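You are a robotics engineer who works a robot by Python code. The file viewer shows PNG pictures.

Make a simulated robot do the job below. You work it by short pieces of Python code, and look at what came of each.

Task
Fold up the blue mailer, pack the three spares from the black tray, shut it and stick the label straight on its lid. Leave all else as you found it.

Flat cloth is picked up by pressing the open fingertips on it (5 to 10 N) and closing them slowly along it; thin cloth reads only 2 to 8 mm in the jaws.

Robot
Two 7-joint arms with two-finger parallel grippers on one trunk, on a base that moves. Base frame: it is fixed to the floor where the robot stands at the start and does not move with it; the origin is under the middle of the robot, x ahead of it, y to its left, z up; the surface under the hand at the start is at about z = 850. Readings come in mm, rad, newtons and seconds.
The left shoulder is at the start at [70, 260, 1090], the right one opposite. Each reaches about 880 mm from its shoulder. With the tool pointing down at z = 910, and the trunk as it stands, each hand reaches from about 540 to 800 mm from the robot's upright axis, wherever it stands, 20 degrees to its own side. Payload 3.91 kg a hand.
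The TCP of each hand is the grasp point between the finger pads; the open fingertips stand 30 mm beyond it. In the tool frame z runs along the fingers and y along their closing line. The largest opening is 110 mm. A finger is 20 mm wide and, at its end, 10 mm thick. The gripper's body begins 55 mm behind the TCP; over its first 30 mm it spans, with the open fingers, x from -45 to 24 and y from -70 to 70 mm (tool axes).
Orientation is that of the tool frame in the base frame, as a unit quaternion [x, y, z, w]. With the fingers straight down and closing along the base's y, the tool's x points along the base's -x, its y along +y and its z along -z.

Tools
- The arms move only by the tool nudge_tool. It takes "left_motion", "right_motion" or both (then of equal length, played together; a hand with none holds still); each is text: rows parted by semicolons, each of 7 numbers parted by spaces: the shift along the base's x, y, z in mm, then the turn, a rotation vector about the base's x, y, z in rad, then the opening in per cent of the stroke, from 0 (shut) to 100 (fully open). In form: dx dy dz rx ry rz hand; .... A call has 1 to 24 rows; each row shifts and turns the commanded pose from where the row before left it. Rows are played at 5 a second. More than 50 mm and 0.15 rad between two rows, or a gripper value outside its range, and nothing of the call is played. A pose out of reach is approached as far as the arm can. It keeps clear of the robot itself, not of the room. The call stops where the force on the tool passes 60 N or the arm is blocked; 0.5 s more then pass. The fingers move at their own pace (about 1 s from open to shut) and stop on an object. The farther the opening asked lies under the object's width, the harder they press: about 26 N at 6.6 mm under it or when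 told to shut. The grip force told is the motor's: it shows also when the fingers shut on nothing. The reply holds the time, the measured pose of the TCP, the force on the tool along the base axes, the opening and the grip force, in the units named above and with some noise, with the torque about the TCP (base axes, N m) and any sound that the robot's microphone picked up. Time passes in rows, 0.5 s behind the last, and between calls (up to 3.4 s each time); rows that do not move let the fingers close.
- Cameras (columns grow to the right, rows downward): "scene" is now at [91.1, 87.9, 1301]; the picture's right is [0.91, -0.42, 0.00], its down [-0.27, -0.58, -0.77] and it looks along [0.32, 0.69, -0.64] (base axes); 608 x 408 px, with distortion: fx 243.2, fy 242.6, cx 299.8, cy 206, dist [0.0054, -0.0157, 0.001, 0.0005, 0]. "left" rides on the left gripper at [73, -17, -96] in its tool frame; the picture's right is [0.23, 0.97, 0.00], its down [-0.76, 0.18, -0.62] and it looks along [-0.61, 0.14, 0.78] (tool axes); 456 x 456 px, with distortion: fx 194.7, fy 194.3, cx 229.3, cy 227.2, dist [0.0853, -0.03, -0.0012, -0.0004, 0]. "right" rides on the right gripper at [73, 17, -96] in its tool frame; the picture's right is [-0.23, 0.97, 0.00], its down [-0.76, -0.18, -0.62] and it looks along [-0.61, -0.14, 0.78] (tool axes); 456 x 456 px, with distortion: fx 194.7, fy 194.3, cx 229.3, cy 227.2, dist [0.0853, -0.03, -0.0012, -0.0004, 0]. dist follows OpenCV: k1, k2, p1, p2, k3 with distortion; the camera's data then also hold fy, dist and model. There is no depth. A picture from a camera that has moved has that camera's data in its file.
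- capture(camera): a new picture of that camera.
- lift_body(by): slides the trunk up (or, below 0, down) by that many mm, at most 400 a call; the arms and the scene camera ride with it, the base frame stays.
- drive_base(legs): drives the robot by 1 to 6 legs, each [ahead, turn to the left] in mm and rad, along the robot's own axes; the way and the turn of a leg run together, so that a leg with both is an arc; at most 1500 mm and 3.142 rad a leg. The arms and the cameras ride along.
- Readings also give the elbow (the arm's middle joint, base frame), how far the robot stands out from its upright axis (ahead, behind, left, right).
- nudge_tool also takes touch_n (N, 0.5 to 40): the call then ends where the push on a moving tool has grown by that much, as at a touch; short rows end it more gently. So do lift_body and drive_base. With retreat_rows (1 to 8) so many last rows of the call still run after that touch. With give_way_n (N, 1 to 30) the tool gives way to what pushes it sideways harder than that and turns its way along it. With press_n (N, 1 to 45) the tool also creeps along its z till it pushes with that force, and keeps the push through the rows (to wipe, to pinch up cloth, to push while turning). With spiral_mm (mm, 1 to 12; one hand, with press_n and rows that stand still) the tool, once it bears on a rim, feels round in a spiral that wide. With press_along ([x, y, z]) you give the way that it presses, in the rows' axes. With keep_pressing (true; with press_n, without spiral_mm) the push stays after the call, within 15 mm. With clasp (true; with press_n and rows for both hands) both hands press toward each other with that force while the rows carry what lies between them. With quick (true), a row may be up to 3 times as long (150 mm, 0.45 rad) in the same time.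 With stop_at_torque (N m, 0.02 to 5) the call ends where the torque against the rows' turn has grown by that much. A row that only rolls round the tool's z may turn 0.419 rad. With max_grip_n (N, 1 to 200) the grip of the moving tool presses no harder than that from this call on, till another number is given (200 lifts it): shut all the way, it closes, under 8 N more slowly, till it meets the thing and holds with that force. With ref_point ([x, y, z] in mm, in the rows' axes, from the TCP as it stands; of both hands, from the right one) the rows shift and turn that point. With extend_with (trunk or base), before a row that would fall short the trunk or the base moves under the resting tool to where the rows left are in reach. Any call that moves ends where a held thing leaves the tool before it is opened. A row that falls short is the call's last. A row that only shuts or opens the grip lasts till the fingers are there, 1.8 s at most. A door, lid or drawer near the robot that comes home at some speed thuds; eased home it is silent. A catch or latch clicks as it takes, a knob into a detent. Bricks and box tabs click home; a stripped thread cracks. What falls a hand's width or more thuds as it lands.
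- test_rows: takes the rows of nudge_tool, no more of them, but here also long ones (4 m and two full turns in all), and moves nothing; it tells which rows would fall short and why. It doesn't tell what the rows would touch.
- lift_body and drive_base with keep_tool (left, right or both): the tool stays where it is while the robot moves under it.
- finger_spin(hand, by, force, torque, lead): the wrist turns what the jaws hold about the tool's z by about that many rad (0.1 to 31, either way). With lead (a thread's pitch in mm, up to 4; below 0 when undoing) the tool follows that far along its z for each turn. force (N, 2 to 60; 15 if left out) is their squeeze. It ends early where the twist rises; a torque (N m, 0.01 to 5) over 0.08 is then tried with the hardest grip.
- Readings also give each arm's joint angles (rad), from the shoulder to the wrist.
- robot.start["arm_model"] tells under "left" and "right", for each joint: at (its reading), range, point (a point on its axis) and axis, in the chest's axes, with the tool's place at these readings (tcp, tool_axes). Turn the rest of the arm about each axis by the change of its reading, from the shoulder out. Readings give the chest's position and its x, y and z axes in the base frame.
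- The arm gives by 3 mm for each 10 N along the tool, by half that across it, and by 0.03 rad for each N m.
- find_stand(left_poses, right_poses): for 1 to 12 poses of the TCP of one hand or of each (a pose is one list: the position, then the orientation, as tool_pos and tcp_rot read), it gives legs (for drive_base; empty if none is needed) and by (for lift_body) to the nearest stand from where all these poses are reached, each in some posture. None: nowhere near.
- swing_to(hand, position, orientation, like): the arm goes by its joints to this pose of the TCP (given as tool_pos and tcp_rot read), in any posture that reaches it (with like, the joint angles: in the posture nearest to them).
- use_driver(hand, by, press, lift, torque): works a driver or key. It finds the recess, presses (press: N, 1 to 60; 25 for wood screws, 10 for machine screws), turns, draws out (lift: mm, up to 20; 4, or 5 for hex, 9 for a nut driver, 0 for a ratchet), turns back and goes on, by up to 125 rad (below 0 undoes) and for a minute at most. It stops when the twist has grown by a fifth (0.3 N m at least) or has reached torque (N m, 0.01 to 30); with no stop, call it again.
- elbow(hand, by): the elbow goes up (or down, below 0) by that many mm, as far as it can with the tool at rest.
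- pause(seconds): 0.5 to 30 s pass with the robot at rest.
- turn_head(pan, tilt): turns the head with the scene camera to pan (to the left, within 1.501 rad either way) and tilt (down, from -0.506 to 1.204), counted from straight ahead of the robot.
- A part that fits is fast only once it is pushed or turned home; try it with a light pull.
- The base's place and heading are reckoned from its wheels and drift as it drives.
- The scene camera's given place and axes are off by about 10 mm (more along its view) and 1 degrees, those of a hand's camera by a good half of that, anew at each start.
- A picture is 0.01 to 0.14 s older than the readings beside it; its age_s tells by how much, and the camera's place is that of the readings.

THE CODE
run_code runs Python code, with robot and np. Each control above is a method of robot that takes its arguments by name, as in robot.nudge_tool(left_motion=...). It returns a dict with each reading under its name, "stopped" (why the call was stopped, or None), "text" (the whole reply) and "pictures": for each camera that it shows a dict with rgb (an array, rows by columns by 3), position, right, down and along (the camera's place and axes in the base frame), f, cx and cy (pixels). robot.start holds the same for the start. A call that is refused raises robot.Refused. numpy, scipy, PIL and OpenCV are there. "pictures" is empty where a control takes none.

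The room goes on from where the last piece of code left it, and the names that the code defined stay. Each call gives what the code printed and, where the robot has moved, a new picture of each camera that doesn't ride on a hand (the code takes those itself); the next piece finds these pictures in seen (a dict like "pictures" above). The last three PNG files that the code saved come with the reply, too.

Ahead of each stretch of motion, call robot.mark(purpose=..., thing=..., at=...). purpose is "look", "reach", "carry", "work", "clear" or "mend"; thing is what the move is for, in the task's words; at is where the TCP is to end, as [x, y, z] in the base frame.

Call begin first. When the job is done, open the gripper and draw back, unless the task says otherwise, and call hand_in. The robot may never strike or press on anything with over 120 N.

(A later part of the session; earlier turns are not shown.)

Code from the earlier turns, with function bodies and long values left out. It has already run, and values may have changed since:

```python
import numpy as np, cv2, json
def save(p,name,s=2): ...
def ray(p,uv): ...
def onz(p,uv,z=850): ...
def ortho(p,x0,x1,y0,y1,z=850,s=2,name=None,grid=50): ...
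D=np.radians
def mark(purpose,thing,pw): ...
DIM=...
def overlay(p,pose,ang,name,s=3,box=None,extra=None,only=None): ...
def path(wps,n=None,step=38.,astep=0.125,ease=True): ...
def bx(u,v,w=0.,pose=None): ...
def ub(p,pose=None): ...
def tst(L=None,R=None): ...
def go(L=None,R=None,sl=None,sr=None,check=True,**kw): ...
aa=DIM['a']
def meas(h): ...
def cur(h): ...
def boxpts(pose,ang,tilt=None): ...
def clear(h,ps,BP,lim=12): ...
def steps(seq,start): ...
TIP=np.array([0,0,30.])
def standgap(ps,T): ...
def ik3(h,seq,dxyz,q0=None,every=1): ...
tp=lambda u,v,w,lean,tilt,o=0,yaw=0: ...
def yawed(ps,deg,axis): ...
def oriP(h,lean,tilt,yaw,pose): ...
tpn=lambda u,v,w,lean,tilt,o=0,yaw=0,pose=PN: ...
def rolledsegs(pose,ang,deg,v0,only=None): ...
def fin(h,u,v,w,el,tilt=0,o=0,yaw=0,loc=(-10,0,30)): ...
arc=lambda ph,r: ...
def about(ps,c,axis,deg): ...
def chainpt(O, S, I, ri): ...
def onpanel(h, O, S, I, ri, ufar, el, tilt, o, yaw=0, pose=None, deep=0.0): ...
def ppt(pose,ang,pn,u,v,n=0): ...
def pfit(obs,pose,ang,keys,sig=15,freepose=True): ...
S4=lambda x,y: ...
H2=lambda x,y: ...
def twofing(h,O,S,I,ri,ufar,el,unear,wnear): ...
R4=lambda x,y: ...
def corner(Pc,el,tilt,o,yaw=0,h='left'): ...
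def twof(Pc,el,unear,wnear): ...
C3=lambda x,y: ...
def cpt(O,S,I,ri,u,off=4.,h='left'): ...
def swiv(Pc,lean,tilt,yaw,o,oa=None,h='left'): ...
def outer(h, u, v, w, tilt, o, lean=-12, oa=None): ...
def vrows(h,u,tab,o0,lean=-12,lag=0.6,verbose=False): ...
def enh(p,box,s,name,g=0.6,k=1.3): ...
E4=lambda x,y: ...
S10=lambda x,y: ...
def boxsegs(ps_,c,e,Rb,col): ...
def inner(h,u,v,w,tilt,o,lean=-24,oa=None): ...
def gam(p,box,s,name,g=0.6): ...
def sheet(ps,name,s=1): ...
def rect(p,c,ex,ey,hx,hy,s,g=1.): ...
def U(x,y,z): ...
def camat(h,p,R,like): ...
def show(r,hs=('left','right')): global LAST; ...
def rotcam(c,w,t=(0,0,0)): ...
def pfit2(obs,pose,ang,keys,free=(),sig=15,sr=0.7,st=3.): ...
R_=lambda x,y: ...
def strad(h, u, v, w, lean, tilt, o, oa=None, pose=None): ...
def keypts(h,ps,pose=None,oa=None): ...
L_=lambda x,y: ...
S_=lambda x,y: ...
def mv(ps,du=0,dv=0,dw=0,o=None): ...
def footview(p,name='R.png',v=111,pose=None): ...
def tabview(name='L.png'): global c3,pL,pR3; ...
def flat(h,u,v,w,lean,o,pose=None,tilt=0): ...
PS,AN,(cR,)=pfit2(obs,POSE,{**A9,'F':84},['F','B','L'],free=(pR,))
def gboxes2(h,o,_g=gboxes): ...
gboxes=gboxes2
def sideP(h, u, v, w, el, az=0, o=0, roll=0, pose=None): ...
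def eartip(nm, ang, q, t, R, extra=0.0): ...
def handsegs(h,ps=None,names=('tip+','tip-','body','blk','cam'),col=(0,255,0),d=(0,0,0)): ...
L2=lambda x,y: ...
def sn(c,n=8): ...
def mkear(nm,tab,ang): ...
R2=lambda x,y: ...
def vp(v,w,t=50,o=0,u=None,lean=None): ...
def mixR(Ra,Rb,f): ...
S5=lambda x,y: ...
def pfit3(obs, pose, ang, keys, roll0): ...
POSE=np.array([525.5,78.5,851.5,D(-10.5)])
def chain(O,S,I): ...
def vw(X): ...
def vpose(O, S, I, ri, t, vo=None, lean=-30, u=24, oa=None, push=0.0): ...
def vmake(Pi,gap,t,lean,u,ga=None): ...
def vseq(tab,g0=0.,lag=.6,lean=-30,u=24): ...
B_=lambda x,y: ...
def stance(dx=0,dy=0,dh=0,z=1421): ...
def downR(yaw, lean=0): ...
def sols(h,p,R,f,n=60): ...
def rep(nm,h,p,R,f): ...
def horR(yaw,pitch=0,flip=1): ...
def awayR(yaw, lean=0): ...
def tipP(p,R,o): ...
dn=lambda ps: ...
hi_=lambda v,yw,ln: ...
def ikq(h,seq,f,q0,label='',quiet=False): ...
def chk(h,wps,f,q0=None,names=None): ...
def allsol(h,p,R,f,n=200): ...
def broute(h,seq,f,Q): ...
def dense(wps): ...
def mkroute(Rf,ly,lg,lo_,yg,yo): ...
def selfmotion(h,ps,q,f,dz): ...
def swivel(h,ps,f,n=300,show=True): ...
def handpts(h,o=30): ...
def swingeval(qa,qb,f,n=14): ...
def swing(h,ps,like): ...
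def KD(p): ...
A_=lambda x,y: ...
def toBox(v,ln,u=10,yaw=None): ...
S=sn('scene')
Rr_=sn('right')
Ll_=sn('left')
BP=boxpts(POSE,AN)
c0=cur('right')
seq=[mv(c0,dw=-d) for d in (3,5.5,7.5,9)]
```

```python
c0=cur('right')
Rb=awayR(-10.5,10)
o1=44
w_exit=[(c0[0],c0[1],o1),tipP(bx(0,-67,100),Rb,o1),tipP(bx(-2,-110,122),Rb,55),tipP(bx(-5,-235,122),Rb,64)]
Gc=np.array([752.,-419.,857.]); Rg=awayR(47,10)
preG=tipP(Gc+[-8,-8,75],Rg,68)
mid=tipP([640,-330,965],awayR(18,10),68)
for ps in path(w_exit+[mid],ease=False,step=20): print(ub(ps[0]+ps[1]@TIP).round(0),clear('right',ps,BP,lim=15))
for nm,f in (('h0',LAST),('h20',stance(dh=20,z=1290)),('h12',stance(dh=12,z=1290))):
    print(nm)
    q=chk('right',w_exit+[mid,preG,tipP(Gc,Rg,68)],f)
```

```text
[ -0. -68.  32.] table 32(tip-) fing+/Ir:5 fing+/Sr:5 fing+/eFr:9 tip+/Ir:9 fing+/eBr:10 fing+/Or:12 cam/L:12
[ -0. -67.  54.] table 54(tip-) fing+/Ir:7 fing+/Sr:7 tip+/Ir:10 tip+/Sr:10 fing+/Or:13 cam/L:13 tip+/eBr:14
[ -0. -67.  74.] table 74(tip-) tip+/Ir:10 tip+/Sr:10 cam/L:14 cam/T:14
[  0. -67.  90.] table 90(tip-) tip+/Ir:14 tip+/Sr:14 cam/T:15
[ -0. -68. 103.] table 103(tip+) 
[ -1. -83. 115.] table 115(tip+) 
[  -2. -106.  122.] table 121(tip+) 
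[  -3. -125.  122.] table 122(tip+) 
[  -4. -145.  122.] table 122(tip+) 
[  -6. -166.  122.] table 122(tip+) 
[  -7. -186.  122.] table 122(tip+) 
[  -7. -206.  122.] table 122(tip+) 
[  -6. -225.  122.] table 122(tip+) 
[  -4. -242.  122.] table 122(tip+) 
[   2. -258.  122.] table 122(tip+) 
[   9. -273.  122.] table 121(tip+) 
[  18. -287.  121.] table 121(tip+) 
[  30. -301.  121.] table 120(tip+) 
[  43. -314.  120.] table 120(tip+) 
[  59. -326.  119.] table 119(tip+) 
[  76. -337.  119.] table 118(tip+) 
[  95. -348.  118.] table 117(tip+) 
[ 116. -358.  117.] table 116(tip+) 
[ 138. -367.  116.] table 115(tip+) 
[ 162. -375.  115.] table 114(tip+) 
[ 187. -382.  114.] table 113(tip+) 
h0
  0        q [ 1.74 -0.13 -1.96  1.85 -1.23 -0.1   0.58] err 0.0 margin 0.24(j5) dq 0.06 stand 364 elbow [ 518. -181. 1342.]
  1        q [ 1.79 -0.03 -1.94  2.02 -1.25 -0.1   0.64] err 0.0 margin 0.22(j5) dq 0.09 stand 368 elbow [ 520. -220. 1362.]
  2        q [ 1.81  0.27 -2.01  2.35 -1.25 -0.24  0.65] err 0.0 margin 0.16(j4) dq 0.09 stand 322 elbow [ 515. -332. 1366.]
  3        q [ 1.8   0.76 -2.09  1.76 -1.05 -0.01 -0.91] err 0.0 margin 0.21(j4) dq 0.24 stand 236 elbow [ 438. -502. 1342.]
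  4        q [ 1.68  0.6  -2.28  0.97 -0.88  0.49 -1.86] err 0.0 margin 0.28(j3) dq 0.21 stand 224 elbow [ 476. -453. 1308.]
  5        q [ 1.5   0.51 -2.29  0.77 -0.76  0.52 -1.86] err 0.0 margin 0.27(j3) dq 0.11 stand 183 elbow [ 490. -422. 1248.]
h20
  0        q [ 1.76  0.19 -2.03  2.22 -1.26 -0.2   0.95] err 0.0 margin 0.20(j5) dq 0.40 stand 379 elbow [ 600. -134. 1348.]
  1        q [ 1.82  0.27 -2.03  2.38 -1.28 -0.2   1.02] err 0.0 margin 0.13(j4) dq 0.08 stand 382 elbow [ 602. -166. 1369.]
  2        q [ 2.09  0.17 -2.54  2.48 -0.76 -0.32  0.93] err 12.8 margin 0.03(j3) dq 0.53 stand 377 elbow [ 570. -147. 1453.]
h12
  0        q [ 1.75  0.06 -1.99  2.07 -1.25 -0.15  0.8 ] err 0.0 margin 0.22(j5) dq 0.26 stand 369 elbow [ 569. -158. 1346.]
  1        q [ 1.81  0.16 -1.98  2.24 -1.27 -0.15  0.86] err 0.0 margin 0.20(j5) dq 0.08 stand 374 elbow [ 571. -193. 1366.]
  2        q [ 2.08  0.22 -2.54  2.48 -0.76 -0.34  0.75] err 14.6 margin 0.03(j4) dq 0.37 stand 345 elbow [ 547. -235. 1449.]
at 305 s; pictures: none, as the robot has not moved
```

```python
qg=np.array([1.5,0.51,-2.29,0.77,-0.76,0.52,-1.86])
Oc=np.array([848.,-418.,858.])
for dh in (0,8,14,20):
  for z in (1291,1240):
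    f=stance(dh=dh,z=z)
    for lean in (10,18,25,32):
        Ro=awayR(28,lean)
        q,E=ikq('right',path([mid,tipP(Oc+[-10,-5,70],Ro,64),tipP(Oc,Ro,64)],ease=False),f,[1.8,0.76,-2.09,1.76,-1.05,-0.01,-0.91],'h%d z%d l%d'%(dh,z,lean))
```

```text
h0 z1291 l10 q [ 1.57  0.31 -2.54  0.43 -0.73  0.84 -1.44] err 10.4 margin 0.03(j3) dq 0.38 stand 238 elbow [ 515. -359. 1264.]
  h0 z1291 l18 q [ 1.43  0.36 -2.54  0.46 -0.35  0.72 -1.25] err 25.1 margin 0.03(j3) dq 0.27 stand 187 elbow [ 503. -377. 1216.]
  h0 z1291 l25 q [ 1.29  0.33 -2.52  0.19 -0.21  0.83 -1.21] err 0.0 margin 0.05(j3) dq 0.38 stand 164 elbow [ 493. -365. 1167.]
  h0 z1291 l32 q [ 1.33  0.48 -2.12  0.46 -0.41  0.55 -1.57] err 0.0 margin 0.43(j4) dq 0.21 stand 144 elbow [ 484. -409. 1193.]
  h0 z1240 l10 q [ 1.58  0.26 -2.54  0.27 -0.84  0.97 -1.56] err 25.6 margin 0.03(j3) dq 0.35 stand 218 elbow [ 520. -339. 1216.]
  h0 z1240 l18 q [ 1.45  0.32 -2.54  0.31 -0.48  0.86 -1.34] err 6.2 margin 0.03(j3) dq 0.24 stand 176 elbow [ 509. -361. 1171.]
  h0 z1240 l25 q [ 1.46  0.42 -2.23  0.43 -0.6   0.64 -1.58] err 0.0 margin 0.34(j3) dq 0.21 stand 155 elbow [ 501. -391. 1181.]
  h0 z1240 l32 q [ 1.46  0.57 -2.09  0.68 -0.5   0.46 -1.58] err 0.0 margin 0.41(j5) dq 0.19 stand 124 elbow [ 479. -441. 1188.]
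  h8 z1291 l10 q [ 1.44  0.48 -2.54  0.46 -0.53  0.77 -1.35] err 17.8 margin 0.03(j3) dq 0.26 stand 217 elbow [ 541. -359. 1221.]
  h8 z1291 l18 q [ 1.38  0.54 -2.28  0.42 -0.61  0.66 -1.55] err 0.0 margin 0.29(j3) dq 0.22 stand 197 elbow [ 534. -374. 1208.]
  h8 z1291 l25 q [ 1.4   0.69 -2.15  0.68 -0.52  0.46 -1.56] err 0.0 margin 0.40(j3) dq 0.22 stand 171 elbow [ 514. -425. 1223.]
  h8 z1291 l32 q [ 1.38  0.79 -2.09  0.82 -0.38  0.36 -1.55] err 0.0 margin 0.43(j3) dq 0.24 stand 148 elbow [ 494. -457. 1221.]
  h8 z1240 l10 q [ 1.45  0.43 -2.54  0.27 -0.72  0.91 -1.51] err 3.4 margin 0.03(j3) dq 0.25 stand 206 elbow [ 548. -339. 1173.]
  h8 z1240 l18 q [ 1.52  0.62 -2.23  0.6  -0.73  0.56 -1.6 ] err 0.0 margin 0.33(j3) dq 0.22 stand 176 elbow [ 531. -401. 1206.]
  h8 z1240 l25 q [ 1.53  0.76 -2.14  0.82 -0.62  0.41 -1.57] err 0.0 margin 0.35(j5) dq 0.23 stand 151 elbow [ 508. -445. 1211.]
  h8 z1240 l32 q [ 1.5   0.86 -2.09  0.95 -0.48  0.33 -1.56] err 0.0 margin 0.37(j5) dq 0.24 stand 131 elbow [ 487. -476. 1207.]
  h14 z1291 l10 q [ 1.38  0.6  -2.39  0.37 -0.7   0.76 -1.55] err 0.0 margin 0.17(j3) dq 0.37 stand 226 elbow [ 564. -348. 1208.]
  h14 z1291 l18 q [ 1.44  0.79 -2.2   0.71 -0.63  0.48 -1.56] err 0.0 margin 0.35(j3) dq 0.39 stand 198 elbow [ 542. -412. 1235.]
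  h14 z1291 l25 q [ 1.43  0.9  -2.15  0.87 -0.49  0.37 -1.54] err 0.0 margin 0.39(j3) dq 0.40 stand 179 elbow [ 521. -448. 1238.]
  h14 z1291 l32 q [ 1.39  0.98 -2.12  0.98 -0.33  0.3  -1.52] err 0.0 margin 0.40(j3) dq 0.42 stand 159 elbow [ 502. -472. 1234.]
  h14 z1240 l10 q [ 1.53  0.67 -2.32  0.54 -0.86  0.65 -1.64] err 0.0 margin 0.24(j3) dq 0.37 stand 207 elbow [ 564. -370. 1207.]
  h14 z1240 l18 q [ 1.57  0.85 -2.19  0.83 -0.74  0.43 -1.59] err 0.0 margin 0.28(j5) dq 0.39 stand 176 elbow [ 537. -429. 1222.]
  h14 z1240 l25 q [ 1.56  0.96 -2.15  0.98 -0.61  0.34 -1.56] err 0.0 margin 0.29(j5) dq 0.41 stand 155 elbow [ 514. -464. 1221.]
  h14 z1240 l32 q [ 1.54  1.04 -2.13  1.09 -0.45  0.27 -1.54] err 0.0 margin 0.30(j5) dq 0.43 stand 139 elbow [ 493. -489. 1216.]
  h20 z1291 l10 q [ 1.45  0.85 -2.27  0.65 -0.75  0.56 -1.59] err 0.0 margin 0.28(j3) dq 0.56 stand 229 elbow [ 575. -382. 1238.]
  h20 z1291 l18 q [ 1.47  0.99 -2.21  0.88 -0.6   0.4  -1.55] err 0.0 margin 0.33(j5) dq 0.58 stand 205 elbow [ 549. -430. 1249.]
  h20 z1291 l25 q [ 1.46  1.09 -2.19  1.01 -0.45  0.32 -1.52] err 0.0 margin 0.35(j5) dq 0.59 stand 189 elbow [ 529. -458. 1250.]
  h20 z1291 l32 q [ 1.42  1.15 -2.2   1.09 -0.27  0.27 -1.49] err 0.0 margin 0.36(j5) dq 0.61 stand 171 elbow [ 511. -478. 1247.]
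  h20 z1240 l10 q [ 1.59  0.9  -2.25  0.76 -0.89  0.5  -1.65] err 0.0 margin 0.17(j5) dq 0.57 stand 193 elbow [ 570. -399. 1225.]
  h20 z1240 l18 q [ 1.61  1.05 -2.2   0.97 -0.74  0.36 -1.59] err 0.0 margin 0.18(j5) dq 0.59 stand 179 elbow [ 542. -445. 1231.]
  h20 z1240 l25 q [ 1.61  1.14 -2.19  1.1  -0.59  0.29 -1.56] err 0.0 margin 0.19(j5) dq 0.60 stand 161 elbow [ 519. -473. 1229.]
  h20 z1240 l32 q [ 1.59  1.22 -2.21  1.19 -0.42  0.24 -1.54] err 0.0 margin 0.20(j5) dq 0.62 stand 148 elbow [ 499. -494. 1225.]
at 305 s; pictures: none, as the robot has not moved
```

```python
c0=cur('right')
w0=(c0[0],c0[1],44)
wp=[w0,tipP(bx(0,-67,95),Rb,45),tipP(bx(-2,-110,122),Rb,55),tipP(bx(-5,-235,122),Rb,64)]
s1=[w0,w0,w0]+path(wp,step=36)[:-1]
print(len(s1),steps(s1,c0))
mid=tipP([640,-330,965],awayR(18,10),68)
preG=tipP(Gc+[-8,-8,70],Rg,68)
full=[w0,w0,w0]+path(wp+[mid,preG],step=42,astep=0.13)
print(len(full),steps(full,c0))
if len(full)>24:
    full=[w0,w0]+path(wp+[mid,preG],n=22,step=42,astep=0.13)
print(len(full),steps(full,c0))
for ps in full: print(ub(ps[0]+ps[1]@TIP).round(0),round(ps[2]),clear('right',ps,BP,lim=12))
print(tst(R=full))
```

```text
12 (np.float64(34.79272765254341), 0.0009587244298762512)
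23 (np.float64(40.499880962260825), 0.11095083301719585)
23 (np.float64(40.499880962260825), 0.11095083301719585)
[ -1. -68.   6.] 44 table 6(tip-) tip-/base:3 tip+/base:4 car/Ir:4 car/Sr:4 fing+/Ir:5 fing+/Sr:5 body/Ir:7
[ -1. -68.   6.] 44 table 6(tip-) tip-/base:3 tip+/base:4 car/Ir:4 car/Sr:4 fing+/Ir:5 fing+/Sr:5 body/Ir:7
[ -1. -68.   6.] 44 table 6(tip-) tip-/base:3 tip+/base:4 car/Ir:4 car/Sr:4 fing+/Ir:5 fing+/Sr:5 body/Ir:7
[ -0. -68.  31.] 44 table 31(tip-) fing+/Ir:5 fing+/Sr:5 fing+/eFr:9 tip+/Ir:9 fing+/eBr:10 fing+/Or:12
[ -0. -67.  69.] 45 table 68(tip-) tip+/Ir:9 tip+/Sr:9
[ -0. -67.  97.] 46 table 97(tip+) 
[ -1. -97. 120.] 53 table 119(tip+) 
[  -3. -133.  122.] 57 table 122(tip+) 
[  -6. -170.  122.] 59 table 122(tip+) 
[  -7. -208.  122.] 62 table 122(tip+) 
[  -4. -240.  122.] 64 table 122(tip+) 
[  10. -268.  122.] 65 table 121(tip+) 
[  34. -292.  121.] 65 table 121(tip+) 
[  65. -313.  120.] 66 table 120(tip+) 
[ 100. -333.  119.] 66 table 118(tip+) 
[ 135. -352.  117.] 67 table 117(tip+) 
[ 168. -370.  115.] 68 table 115(tip+) 
[ 197. -389.  112.] 68 table 112(tip+) 
[ 224. -407.  107.] 68 table 107(tip+) 
[ 250. -424.   99.] 68 table 99(tip+) 
[ 276. -440.   89.] 68 table 89(tip+) 
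[ 297. -453.   80.] 68 table 80(tip+) 
[ 307. -459.   76.] 68 table 75(tip+) 
every row is in reach
at 305 s; pictures: scene
```

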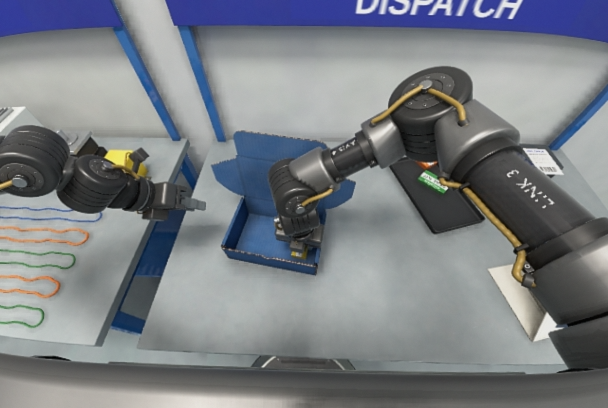

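```python
mark('clear','yellow spare (encoder battery)',full[6][0])
r=go(R=full[:7])
mark('reach','green spare',preG[0])
r=go(R=full[7:])
Rr_=sn('right'); S=sn('scene')
save(Rr_,'b.png',2); overlay(S,POSE,AN,'a.png',s=2)
ortho(Rr_,660,930,-520,-300,z=866,s=4,name='c.png',grid=20)
```

```text
t 307.4 stopped: None chest z 1292.6
  L [ 530.7  276.2 1020.9] z [ 0.38  -0.409 -0.829] y [-0.161 -0.912  0.376] F [-0.3 -0.4 -0.4] M [ 0.04 -0.03 -0.02] op 26.3 0.1 q [ 1.64  1.14 -1.89  2.3  -0.77 -0.3  -0.65]
  R [ 500.5  -14.1 1001.2] z [ 0.171 -0.03  -0.985] y [-0.18  -0.984 -0.001] F [ 0.1  0.6 -0.1] M [ 0.03  0.02 -0.01] op 57.3 0.1 q [ 1.82 -0.07 -1.99  1.99 -1.18 -0.08  0.64]
t 311.7 stopped: None chest z 1290.9
  L [ 530.8  276.2 1020.8] z [ 0.38  -0.409 -0.829] y [-0.161 -0.912  0.376] F [ 0.5 -0.1 -0.3] M [-0.02  0.04 -0.01] op 26.3 0.0 q [ 1.65  1.14 -1.89  2.31 -0.77 -0.3  -0.65]
  R [ 740.3 -430.6  955.8] z [ 0.121  0.123 -0.985] y [ 0.729 -0.685  0.004] F [-0.6  0.2  0. ] M [ 0.02 -0.02  0.01] op 73.4 0.1 q [ 1.64  0.6  -2.19  0.93 -0.94  0.44 -1.92]
at 312 s; pictures: scene, b.png, a.png, c.png
```

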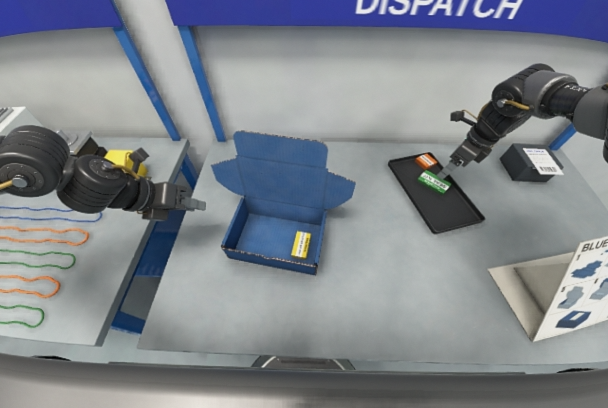

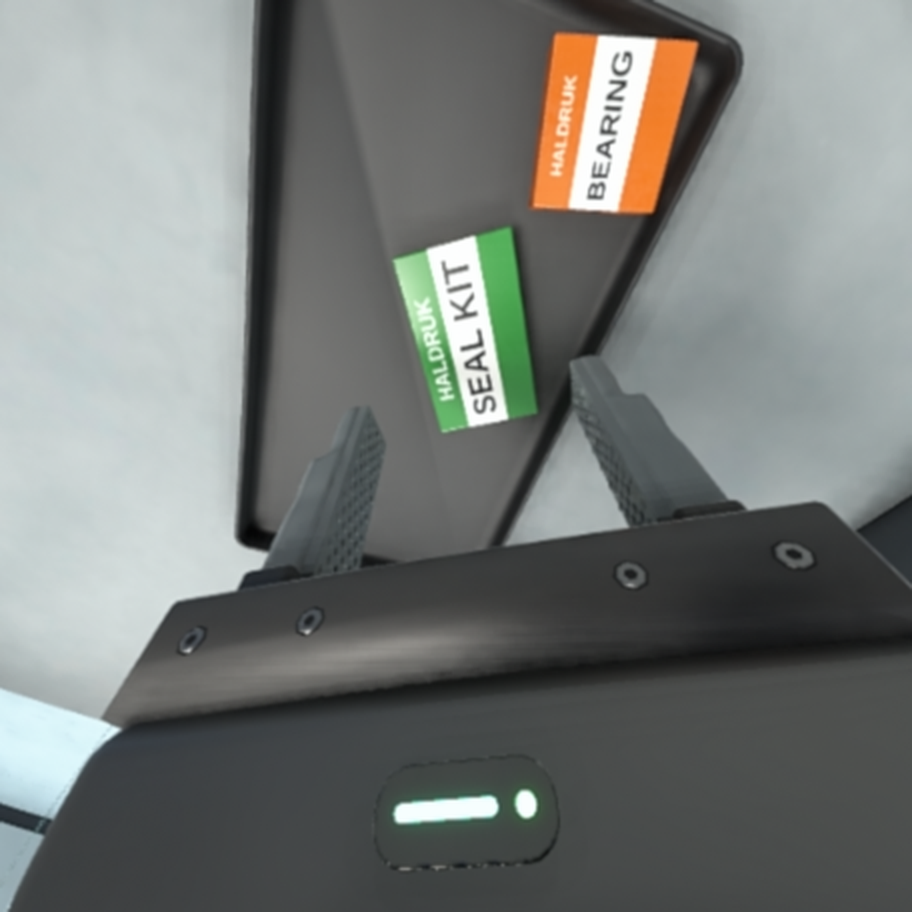

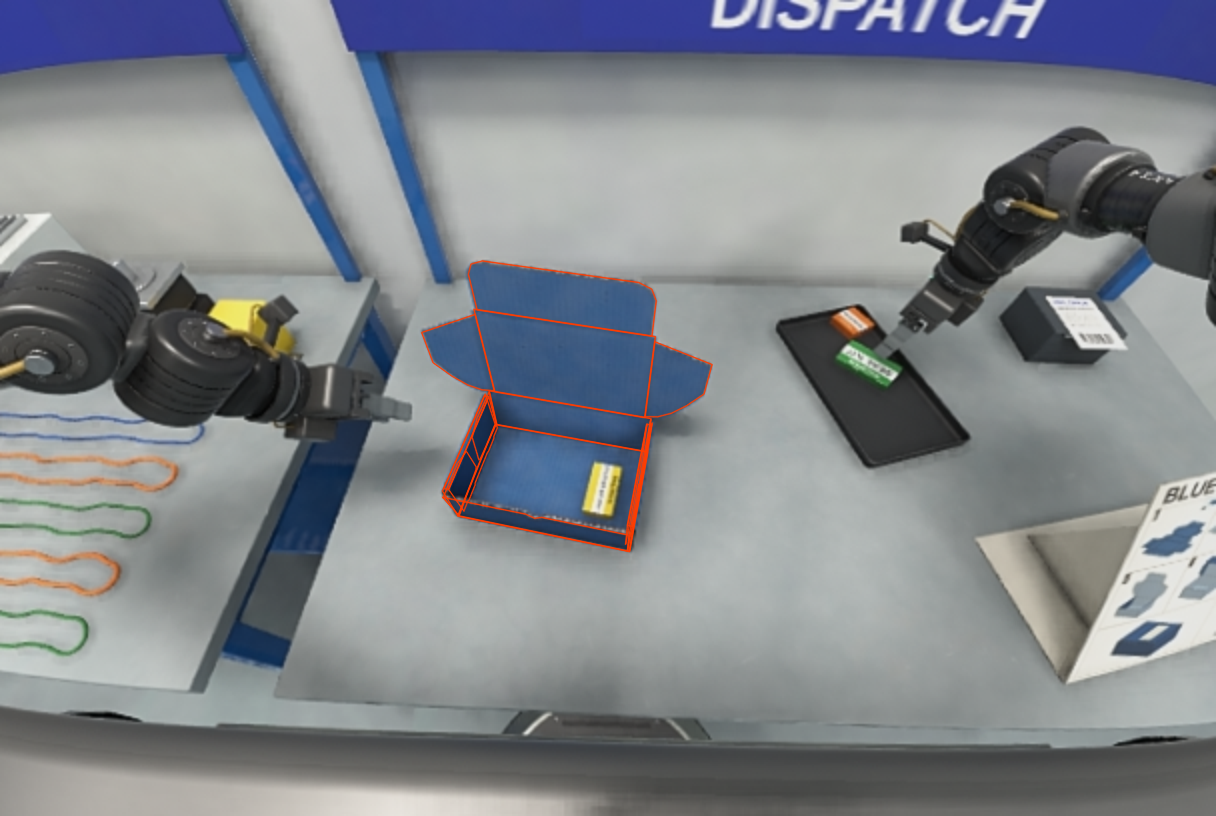

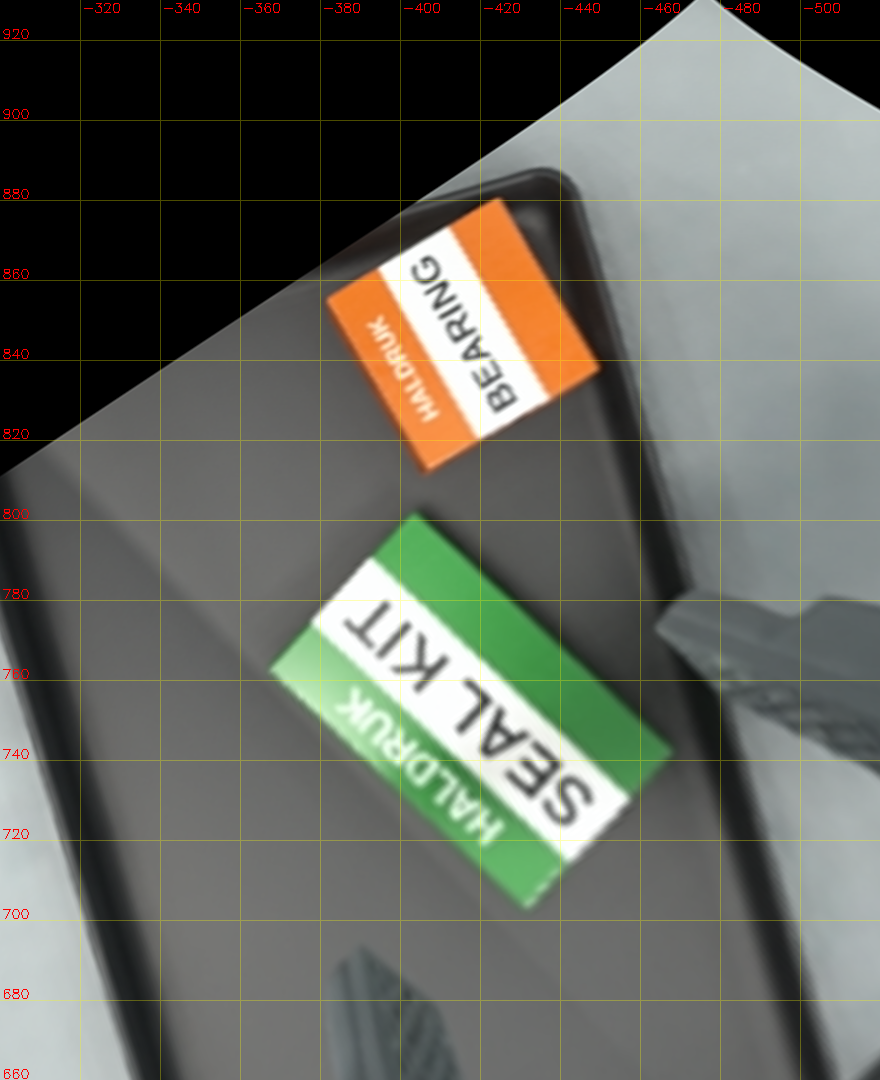

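```python
Rg=awayR(47.3,10); eg=np.array([np.cos(D(47.3)),np.sin(D(47.3)),0])
Gc=np.array([752.2,-417.8,857.5])+3*eg
c0=cur('right'); g=tipP(Gc,Rg,61)
seq=path([c0,tipP(Gc+[0,0,28],Rg,61),g],n=6)
mark('reach','green spare',g[0])
r=go(R=seq+[(g[0],g[1],30)]*5,max_grip_n=15)
Rr_=sn('right'); save(Rr_,'b.png',2)
```

```text
t 315.2 stopped: None chest z 1290.9
  L [ 530.8  276.2 1020.8] z [ 0.38  -0.409 -0.829] y [-0.161 -0.912  0.376] F [ 0.5 -0.3 -0.4] M [0.05 0.   0.03] op 26.3 0.1 q [ 1.65  1.14 -1.89  2.31 -0.77 -0.3  -0.65]
  R [ 752.6 -418.8  887.3] z [ 0.115  0.128 -0.985] y [ 0.736 -0.677 -0.002] F [-0.3  0.9  0.5] M [-0.   -0.03 -0.02] op 53.5 14.6 q [ 1.48  0.49 -2.22  0.71 -0.83  0.52 -1.94]
at 315 s; pictures: scene, b.png
```

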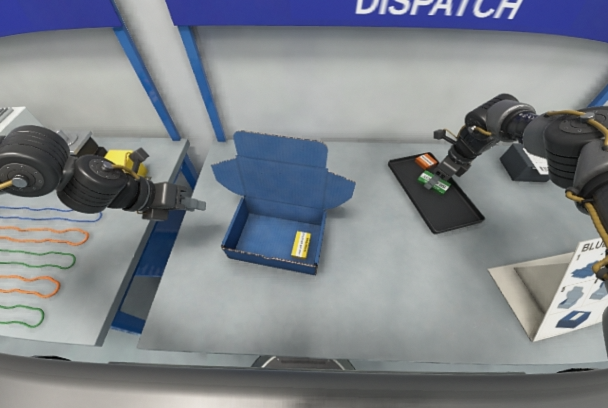

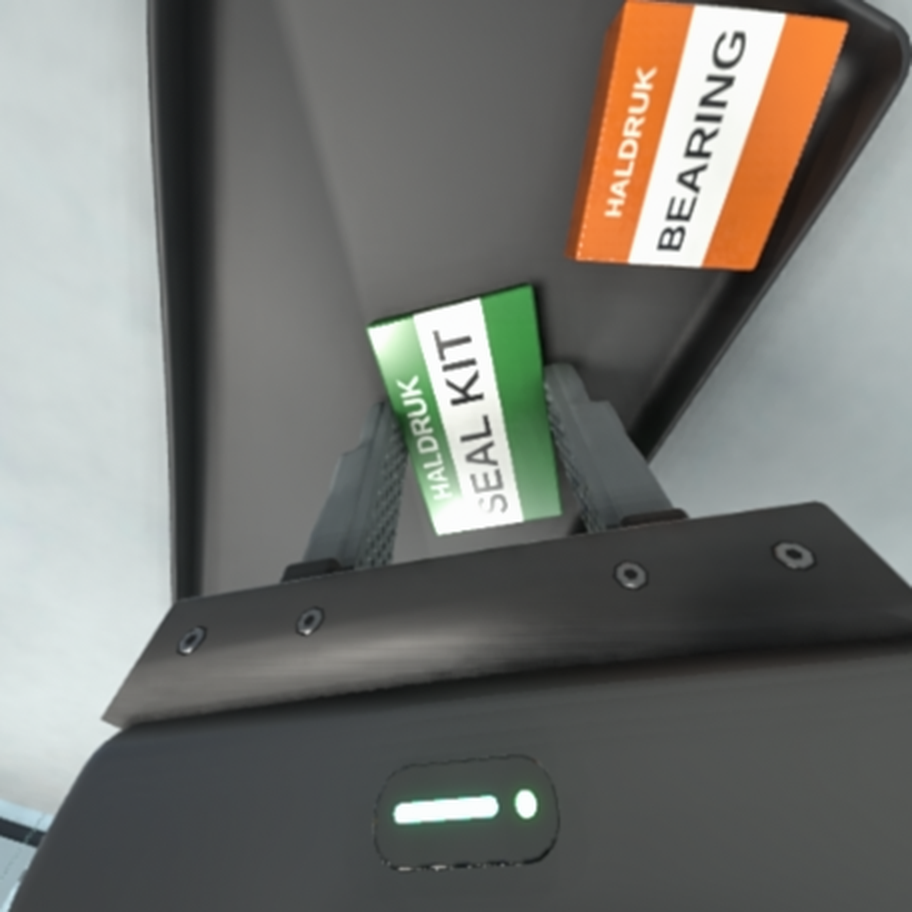

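```python
Rg2=Rr_
cam0=np.array([740.3,-430.6,955.8])+awayR(47,10)@np.array([73,17,-96.])+(Rg2['position']-(meas('right')[0]+meas('right')[1]@np.array([73,17,-96.])))
def tri2(p0,X0,p,uv):
    A=np.zeros((3,3)); b=np.zeros(3)
    for o,d in ((p0,(X0-p0)/np.linalg.norm(X0-p0)),(p['position'],ray(p,uv)[0])):
        M=np.eye(3)-np.outer(d,d); A+=M; b+=M@o
    return np.linalg.solve(A,b)
o2=lambda c,r:np.array([930-r/4,-300-c/4,866.])
for (c,r_),uv in (((327,299),(626,1)),((499,198),(849,22)),((600,368),(753,270)),((427,470),(576,260))):
    print(tri2(cam0,o2(c,r_),Rg2,R2(*uv)).round(1), onz(Rg2,R2(*uv),872)[0].round(1), onz(Rg2,R2(*uv),876)[0].round(1))
print('bottom corner',onz(Rg2,R2(566,255),853)[0].round(1))
ortho(Rg2,760,900,-480,-340,z=864,s=6,name='c.png',grid=10)
c0=cur('right')
tp=c0[0]+c0[1]@TIP
wp=[c0,tipP(tp+[-2,0,45],Rg,30),tipP([640,-330,972],awayR(18,10),30),tipP(bx(-8,-235,128),Rb,30),tipP(bx(-6,-100,128),Rb,30),tipP(bx(-5,30,122),Rb,30),tipP(bx(-5,62,90),Rb,30),tipP(bx(-4,62,14),Rb,30)]
seq=path(wp,step=40,astep=0.12)
print(len(seq),steps(seq,c0))
for ps in seq: print(ub(ps[0]+ps[1]@TIP).round(0),round(ps[2]),clear('right',(ps[0],ps[1],49),BP,lim=12))
q=chk('right',wp,LAST)
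```

```text
[ 854.4 -382.1  867.7] [ 852.3 -382.3  872. ] [ 850.6 -382.2  876. ]
[ 879.9 -424.7  866.9] [ 876.6 -423.   872. ] [ 874.1 -421.5  876. ]
[ 837.4 -449.8  866.9] [ 835.6 -446.9  872. ] [ 834.5 -444.7  876. ]
[ 811.8 -406.3  872.6] [ 812.  -406.4  872. ] [ 811.6 -405.5  876. ]
bottom corner [ 813.  -407.1  853. ]
26 (np.float64(39.06727288213812), 0.10284120316880035)
[ 316. -445.   28.] 30 table 27(tip+) 
[ 314. -445.   56.] 30 table 56(tip+) 
[ 300. -439.   77.] 30 table 76(tip+) 
[ 274. -427.   94.] 30 table 94(tip+) 
[ 241. -412.  108.] 30 table 108(tip+) 
[ 208. -394.  117.] 30 table 117(tip+) 
[ 180. -378.  121.] 30 table 121(tip+) 
[ 149. -362.  123.] 30 table 123(tip+) 
[ 116. -345.  124.] 30 table 124(tip+) 
[  82. -327.  126.] 30 table 125(tip+) 
[  50. -307.  127.] 30 table 126(tip+) 
[  22. -285.  127.] 30 table 127(tip+) 
[   2. -260.  128.] 30 table 128(tip+) 
[  -8. -233.  128.] 30 table 128(tip+) 
[ -11. -201.  128.] 30 table 128(tip+) 
[ -10. -166.  128.] 30 table 128(tip+) 
[  -7. -130.  128.] 30 table 128(tip+) 
[ -6. -95. 128.] 30 table 128(tip+) 
[ -6. -60. 128.] 30 table 127(tip+) 
[ -5. -23. 126.] 30 table 126(tip+) 
[ -5.  10. 124.] 30 table 124(tip+) 
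[ -5.  40. 118.] 30 table 118(tip+) 
[-5. 62. 90.] 30 table 89(tip+) 
[-4. 62. 59.] 30 table 58(tip+) fing-/Il:11 fing-/Sl:11 tip-/Il:12 tip-/Sl:12
[-4. 62. 30.] 30 table 30(tip+) fing-/Il:8 fing-/Sl:8 fing-/eFl:12 tip-/Il:12
[-4. 62. 14.] 30 table 14(tip+) fing-/Il:8 fing-/Sl:8 car/Il:11 car/Sl:11 tip+/base:11 tip-/base:11
  0        q [ 1.58  0.55 -2.2   0.84 -0.91  0.47 -1.92] err 0.0 margin 0.36(j3) dq 0.08 stand 193 elbow [ 487. -434. 1277.]
  1        q [ 1.71  0.8  -1.91  1.75 -1.18 -0.05 -0.94] err 0.0 margin 0.29(j5) dq 0.25 stand 206 elbow [ 434. -510. 1321.]
  2        q [ 1.72  0.3  -1.86  2.38 -1.4  -0.21  0.67] err 0.0 margin 0.06(j5) dq 0.25 stand 229 elbow [ 517. -343. 1338.]
  3        q [ 1.71 -0.02 -1.81  2.   -1.4  -0.11  0.63] err 0.0 margin 0.06(j5) dq 0.11 stand 314 elbow [ 525. -220. 1336.]
  4        q [ 1.69 -0.34 -1.82  1.48 -1.37 -0.02  0.44] err 0.0 margin 0.06(j2) dq 0.15 stand 368 elbow [ 495. -106. 1326.]
  5        q [ 1.56 -0.37 -1.78  1.31 -1.44 -0.12  0.34] err 25.3 margin 0.03(j2) dq 0.12 stand 394 elbow [ 491.  -94. 1281.]
at 315 s; pictures: c.png
```

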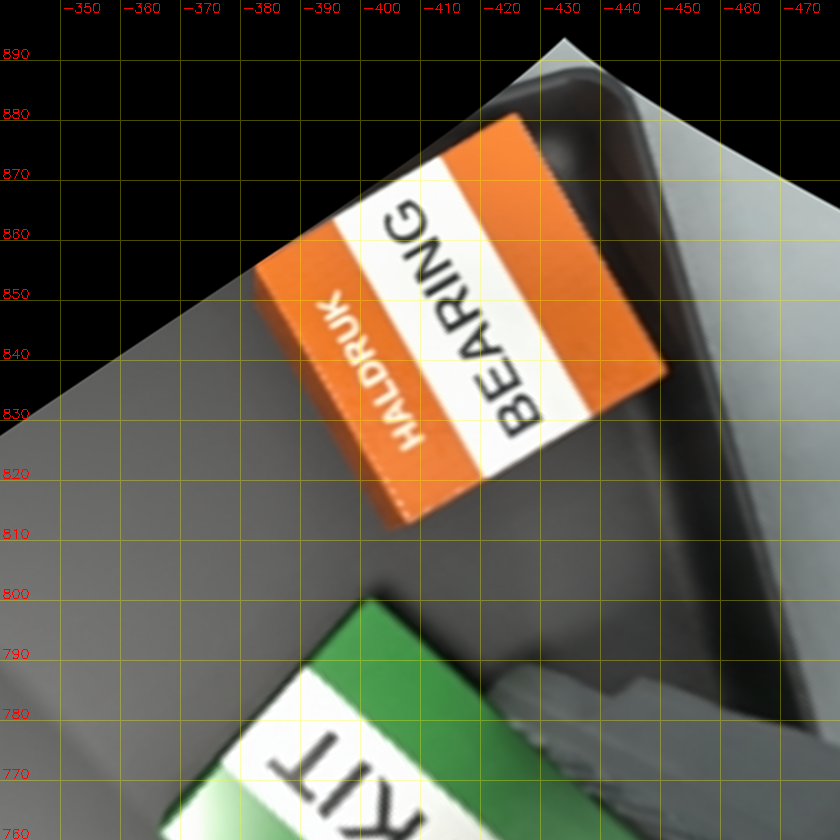

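```python
wp=[c0,tipP(tp+[-2,0,45],Rg,30),tipP([640,-330,972],awayR(18,10),30),tipP(bx(-5,-235,126),Rb,30),tipP(bx(-4,-110,126),Rb,30),tipP(bx(-3,-25,112),Rb,30),tipP(bx(-2,1,75),Rb,30),tipP(bx(-1,2,13),Rb,30)]
seq=path(wp,n=24,step=40,astep=0.12)
print(len(seq),steps(seq,c0))
for ps in seq[12:]: print(ub(ps[0]+ps[1]@TIP).round(0),round(ps[2]),clear('right',(ps[0],ps[1],49),BP,lim=14))
q=chk('right',wp,LAST)
print(tst(R=seq))
```

```text
24 (np.float64(38.931394743125004), 0.10259312851673388)
[   4. -259.  126.] 30 table 126(tip+) 
[  -6. -232.  126.] 30 table 126(tip+) 
[  -8. -200.  126.] 30 table 126(tip+) 
[  -7. -165.  126.] 30 table 126(tip+) 
[  -5. -129.  126.] 30 table 126(tip+) 
[ -4. -94. 125.] 30 table 125(tip+) 
[ -4. -57. 121.] 30 table 121(tip+) 
[ -3. -27. 113.] 30 table 112(tip+) 
[-2. -3. 88.] 30 table 88(tip+) 
[-1.  2. 55.] 30 table 55(tip+) 
[-1.  2. 28.] 30 table 28(tip+) cam/L:12
[-1.  2. 13.] 30 table 13(tip+) tip+/base:10 tip-/base:10 cam/L:12
  0        q [ 1.58  0.55 -2.2   0.84 -0.91  0.47 -1.92] err 0.0 margin 0.36(j3) dq 0.08 stand 193 elbow [ 487. -434. 1277.]
  1        q [ 1.71  0.8  -1.91  1.75 -1.18 -0.05 -0.94] err 0.0 margin 0.29(j5) dq 0.25 stand 206 elbow [ 434. -510. 1321.]
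  2        q [ 1.72  0.31 -1.86  2.36 -1.4  -0.21  0.66] err 0.0 margin 0.06(j5) dq 0.24 stand 229 elbow [ 517. -345. 1336.]
  3        q [ 1.7   0.   -1.81  2.02 -1.4  -0.13  0.63] err 0.0 margin 0.06(j5) dq 0.10 stand 310 elbow [ 526. -230. 1334.]
  4        q [ 1.67 -0.2  -1.82  1.7  -1.37 -0.09  0.52] err 0.0 margin 0.07(j5) dq 0.11 stand 360 elbow [ 514. -154. 1320.]
  5        q [ 1.6  -0.27 -1.88  1.55 -1.33 -0.12  0.45] err 0.0 margin 0.12(j5) dq 0.08 stand 381 elbow [ 506. -128. 1292.]
  6        q [ 1.49 -0.3  -1.98  1.45 -1.24 -0.2   0.37] err 0.0 margin 0.10(j2) dq 0.06 stand 375 elbow [ 501. -121. 1248.]
every row is in reach
at 315 s; pictures: scene
```

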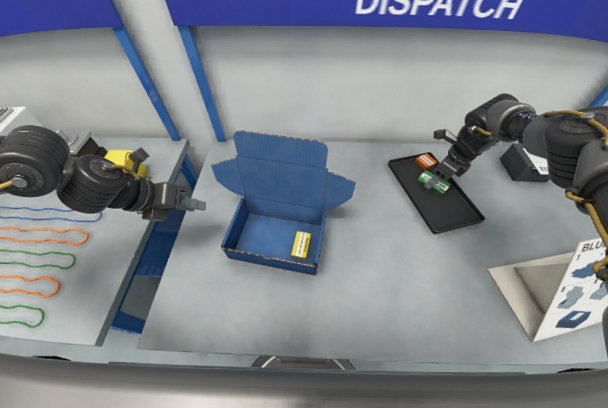

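```python
mark('carry','green spare (seal kit)',mv(seq[-1],dw=-7)[0])
r=go(R=seq)
if r['stopped'] is None and r['right_opening']>50:
    c1=cur('right'); print(ub(c1[0]+c1[1]@TIP))
    r=go(R=[mv(c1,dw=-d) for d in (3,5.5,7.5,9)],touch_n=2.0)
    print(ub(meas('right')[0]+meas('right')[1]@TIP))
Rr_=sn('right'); save(Rr_,'b.png',2)
```

```text
t 320.9 stopped: None chest z 1294.0
  L [ 530.9  276.4 1020.8] z [ 0.38  -0.409 -0.829] y [-0.161 -0.912  0.376] F [ 0.8 -0.6 -0.1] M [0.02 0.02 0.02] op 26.3 0.1 q [ 1.64  1.14 -1.89  2.3  -0.76 -0.3  -0.65]
  R [518.6  81.9 894.6] z [ 0.171 -0.03  -0.985] y [-0.18  -0.984 -0.001] F [0.3 0.4 0.2] M [ 0.01 -0.    0.04] op 53.5 15.4 q [ 1.53 -0.32 -2.06  1.47 -1.16 -0.15  0.42]
[-2.242  0.674 13.557]
t 322.6 stopped: stopped in row 4 (right hand): the force on the tool changed by as much as was asked; the commanded pose now lies on the row's line, as far along as the tool got chest z 1289.6
  L [ 529.9  277.  1020.1] z [ 0.38  -0.409 -0.829] y [-0.161 -0.912  0.376] F [ 0.7 -0.4  0.4] M [0.01 0.03 0.04] op 26.3 0.0 q [ 1.65  1.14 -1.89  2.31 -0.78 -0.3  -0.64]
  R [519.1  81.9 885.8] z [ 0.171 -0.032 -0.985] y [-0.182 -0.983  0.   ] F [-0.5  0.5  0. ] M [-0.01  0.07  0.02] op 53.5 15.0 q [ 1.5  -0.3  -2.02  1.45 -1.2  -0.18  0.39]
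  >> stopped in row 4 (right hand): the force on the tool changed by as much as was asked; the commanded pose now lies on the row's line, as far along as the tool got
[-1.736  0.637  4.756]
at 323 s; pictures: scene, b.png
```

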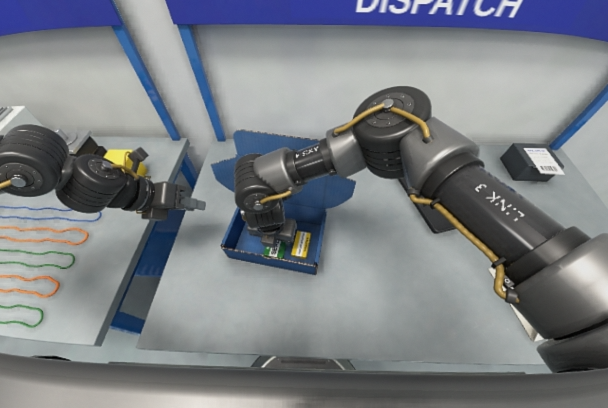

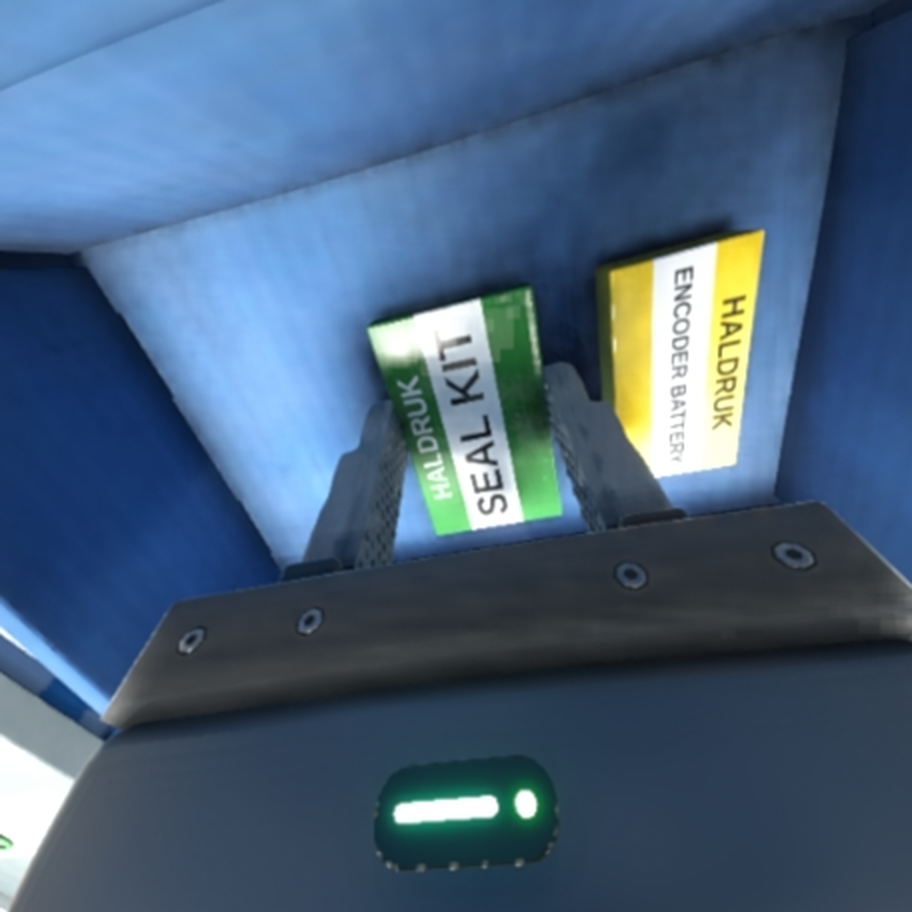

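```python
c0=cur('right')
Oc=np.array([844.2,-414.6,865.5]); eo=np.array([np.cos(D(30.5)),np.sin(D(30.5)),0])
w0=(c0[0],c0[1],56)
for lean in (24,28,32):
    Ro=awayR(30.5,lean)
    print('lean',lean)
    out=[w0,tipP(bx(-2,0,70),Rb,56),tipP(bx(-3,-30,112),Rb,56),tipP(bx(-4,-110,122),Rb,56),tipP(bx(-5,-235,122),Rb,56),tipP([650,-325,965],awayR(15,14),54),tipP([790,-405,935],awayR(30,lean-2),52),tipP(Oc+5*eo+[-6,-3,40],Ro,52),tipP(Oc+5*eo,Ro,52)]
    q=chk('right',out,LAST)
    Rp=awayR(79.5,lean)
    back=[out[-1],out[-2],tipP([760,-385,955],awayR(35,lean-4),30),tipP([640,-300,975],awayR(45,10),30),tipP(bx(5,-215,125),awayR(65,4),30),tipP(bx(0,-100,125),awayR(79.5,10),30),tipP(bx(0,10,110),awayR(79.5,lean-6),30),tipP(bx(0,62,60),Rp,30),tipP(bx(0,68,13),Rp,30)]
    print('back'); q=chk('right',back,LAST,q)
    print([clear('right',(p[0],p[1],50),BP,lim=14) for p in back[-5:]])
```

```text
lean 24
  0        q [ 1.62 -0.28 -1.92  1.56 -1.28 -0.11  0.46] err 0.0 margin 0.11(j2) dq 0.06 stand 381 elbow [ 505. -126. 1296.]
  1        q [ 1.7  -0.19 -1.85  1.73 -1.34 -0.07  0.53] err 0.0 margin 0.13(j5) dq 0.09 stand 381 elbow [ 513. -157. 1328.]
  2        q [ 1.72 -0.   -1.85  2.02 -1.36 -0.12  0.63] err 0.0 margin 0.11(j5) dq 0.10 stand 354 elbow [ 524. -227. 1339.]
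  3        q [ 1.74  0.3  -1.9   2.36 -1.36 -0.22  0.65] err 0.0 margin 0.10(j5) dq 0.10 stand 300 elbow [ 516. -343. 1341.]
  4        q [ 1.7   0.81 -1.92  1.77 -1.11 -0.12 -0.89] err 0.0 margin 0.12(j5) dq 0.23 stand 218 elbow [ 431. -512. 1315.]
  5        q [ 1.58  0.67 -2.    0.98 -0.82  0.28 -1.64] err 0.0 margin 0.42(j5) dq 0.21 stand 194 elbow [ 464. -471. 1280.]
  6        q [ 1.43  0.39 -2.18  0.33 -0.68  0.68 -1.7 ] err 0.0 margin 0.30(j4) dq 0.41 stand 189 elbow [ 504. -377. 1222.]
  7        q [ 1.31  0.32 -2.54  0.18 -0.22  0.87 -1.24] err 0.9 margin 0.03(j3) dq 0.30 stand 170 elbow [ 495. -361. 1171.]
back
  0        q [ 1.36  0.28 -2.25  0.06 -0.69  0.85 -1.73] err 0.0 margin 0.03(j4) dq 0.30 stand 189 elbow [ 507. -341. 1193.]
  1        q [ 1.43  0.38 -1.11  0.06 -1.28 -0.1  -2.57] err 19.1 margin 0.03(j4) dq 1.06 stand 211 elbow [ 510. -372. 1251.]
['table 126(tip+) ', 'table 125(tip+) ', 'table 108(tip+) ', 'table 57(tip+) ', 'table 10(tip+) tip+/base:8 tip-/base:8']
lean 28
  0        q [ 1.62 -0.28 -1.92  1.56 -1.28 -0.11  0.46] err 0.0 margin 0.11(j2) dq 0.06 stand 381 elbow [ 505. -126. 1296.]
  1        q [ 1.7  -0.19 -1.85  1.73 -1.34 -0.07  0.53] err 0.0 margin 0.13(j5) dq 0.09 stand 381 elbow [ 513. -157. 1328.]
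  2        q [ 1.72 -0.   -1.85  2.02 -1.36 -0.12  0.63] err 0.0 margin 0.11(j5) dq 0.10 stand 354 elbow [ 524. -227. 1339.]
  3        q [ 1.74  0.3  -1.9   2.36 -1.36 -0.22  0.65] err 0.0 margin 0.10(j5) dq 0.10 stand 300 elbow [ 516. -343. 1341.]
  4        q [ 1.7   0.81 -1.92  1.77 -1.11 -0.12 -0.89] err 0.0 margin 0.12(j5) dq 0.23 stand 218 elbow [ 431. -512. 1315.]
  5        q [ 1.56  0.73 -1.97  1.06 -0.75  0.24 -1.63] err 0.0 margin 0.43(j5) dq 0.18 stand 183 elbow [ 451. -490. 1275.]
  6        q [ 1.44  0.5  -2.05  0.53 -0.65  0.53 -1.73] err 0.0 margin 0.50(j4) dq 0.32 stand 175 elbow [ 490. -415. 1232.]
  7        q [ 1.32  0.36 -2.24  0.22 -0.45  0.75 -1.57] err 0.0 margin 0.19(j4) dq 0.17 stand 170 elbow [ 496. -368. 1180.]
back
  0        q [ 1.41  0.46 -1.9   0.41 -0.78  0.5  -1.89] err 0.0 margin 0.26(j4) dq 0.22 stand 176 elbow [ 495. -401. 1222.]
  1        q [ 1.43  0.8  -1.53  1.17 -1.07  0.04 -1.82] err 0.0 margin 0.40(j5) dq 0.33 stand 157 elbow [ 434. -508. 1251.]
  2        q [ 1.5   0.78 -1.53  1.68 -1.39 -0.07 -1.46] err 0.0 margin 0.08(j5) dq 0.15 stand 170 elbow [ 440. -503. 1271.]
  3        q [ 1.59  0.41 -1.66  2.2  -1.44 -0.08 -0.92] err 0.0 margin 0.03(j5) dq 0.12 stand 185 elbow [ 508. -382. 1293.]
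  4        q [ 1.56  0.19 -1.63  1.98 -1.36 -0.1  -1.18] err 0.0 margin 0.05(j5) dq 0.10 stand 258 elbow [ 527. -300. 1283.]
  5        q [ 1.46  0.07 -1.61  1.77 -1.18 -0.23 -1.32] err 0.0 margin 0.16(j5) dq 0.08 stand 289 elbow [ 526. -252. 1245.]
  6        q [ 1.32  0.01 -1.65  1.6  -1.   -0.32 -1.51] err 0.0 margin 0.37(j5) dq 0.10 stand 292 elbow [ 516. -230. 1195.]
  7        q [ 1.25 -0.01 -1.7   1.5  -0.91 -0.34 -1.61] err 0.0 margin 0.39(j2) dq 0.05 stand 288 elbow [ 506. -222. 1165.]
['table 126(tip+) ', 'table 125(tip+) ', 'table 108(tip+) ', 'table 57(tip+) ', 'table 10(tip+) tip+/base:7 tip-/base:7']
lean 32
  0        q [ 1.62 -0.28 -1.92  1.56 -1.28 -0.11  0.46] err 0.0 margin 0.11(j2) dq 0.06 stand 381 elbow [ 505. -126. 1296.]
  1        q [ 1.7  -0.19 -1.85  1.73 -1.34 -0.07  0.53] err 0.0 margin 0.13(j5) dq 0.09 stand 381 elbow [ 513. -157. 1328.]
  2        q [ 1.72 -0.   -1.85  2.02 -1.36 -0.12  0.63] err 0.0 margin 0.11(j5) dq 0.10 stand 354 elbow [ 524. -227. 1339.]
  3        q [ 1.74  0.3  -1.9   2.36 -1.36 -0.22  0.65] err 0.0 margin 0.10(j5) dq 0.10 stand 300 elbow [ 516. -343. 1341.]
  4        q [ 1.7   0.81 -1.92  1.77 -1.11 -0.12 -0.89] err 0.0 margin 0.12(j5) dq 0.23 stand 218 elbow [ 431. -512. 1315.]
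  5        q [ 1.54  0.78 -1.94  1.13 -0.67  0.2  -1.62] err 0.0 margin 0.44(j5) dq 0.17 stand 172 elbow [ 438. -505. 1270.]
  6        q [ 1.43  0.58 -1.99  0.66 -0.58  0.45 -1.71] err 0.0 margin 0.58(j3) dq 0.27 stand 159 elbow [ 477. -442. 1232.]
  7        q [ 1.33  0.46 -2.04  0.41 -0.5   0.58 -1.7 ] err 0.0 margin 0.37(j4) dq 0.15 stand 151 elbow [ 487. -401. 1192.]
back
  0        q [ 1.43  0.58 -1.96  0.65 -0.6   0.44 -1.74] err 0.0 margin 0.51(j4) dq 0.14 stand 152 elbow [ 477. -441. 1231.]
  1        q [ 1.58  0.84 -1.89  1.28 -0.78  0.15 -1.66] err 0.0 margin 0.65(j3) dq 0.27 stand 164 elbow [ 425. -520. 1282.]
  2        q [ 1.72  0.76 -1.92  1.72 -1.14  0.04 -1.39] err 0.0 margin 0.32(j5) dq 0.13 stand 195 elbow [ 443. -498. 1324.]
  3        q [ 1.72  0.39 -1.86  2.2  -1.24 -0.06 -0.91] err 0.0 margin 0.22(j5) dq 0.11 stand 237 elbow [ 508. -375. 1336.]
  4        q [ 1.68  0.17 -1.81  2.   -1.17 -0.06 -1.15] err 0.0 margin 0.24(j5) dq 0.09 stand 292 elbow [ 526. -294. 1325.]
  5        q [ 1.54  0.1  -1.76  1.83 -0.95 -0.22 -1.3 ] err 0.0 margin 0.36(j5) dq 0.08 stand 302 elbow [ 529. -267. 1273.]
  6        q [ 1.4   0.04 -1.8   1.66 -0.79 -0.29 -1.47] err 0.0 margin 0.44(j2) dq 0.09 stand 292 elbow [ 522. -242. 1217.]
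  7        q [ 1.31  0.01 -1.85  1.56 -0.71 -0.3  -1.57] err 0.0 margin 0.41(j2) dq 0.05 stand 286 elbow [ 513. -233. 1185.]
['table 126(tip+) ', 'table 125(tip+) ', 'table 107(tip+) ', 'table 56(tip+) ', 'table 9(tip+) tip+/base:6 tip-/base:6']
at 323 s; pictures: none, as the robot has not moved
```

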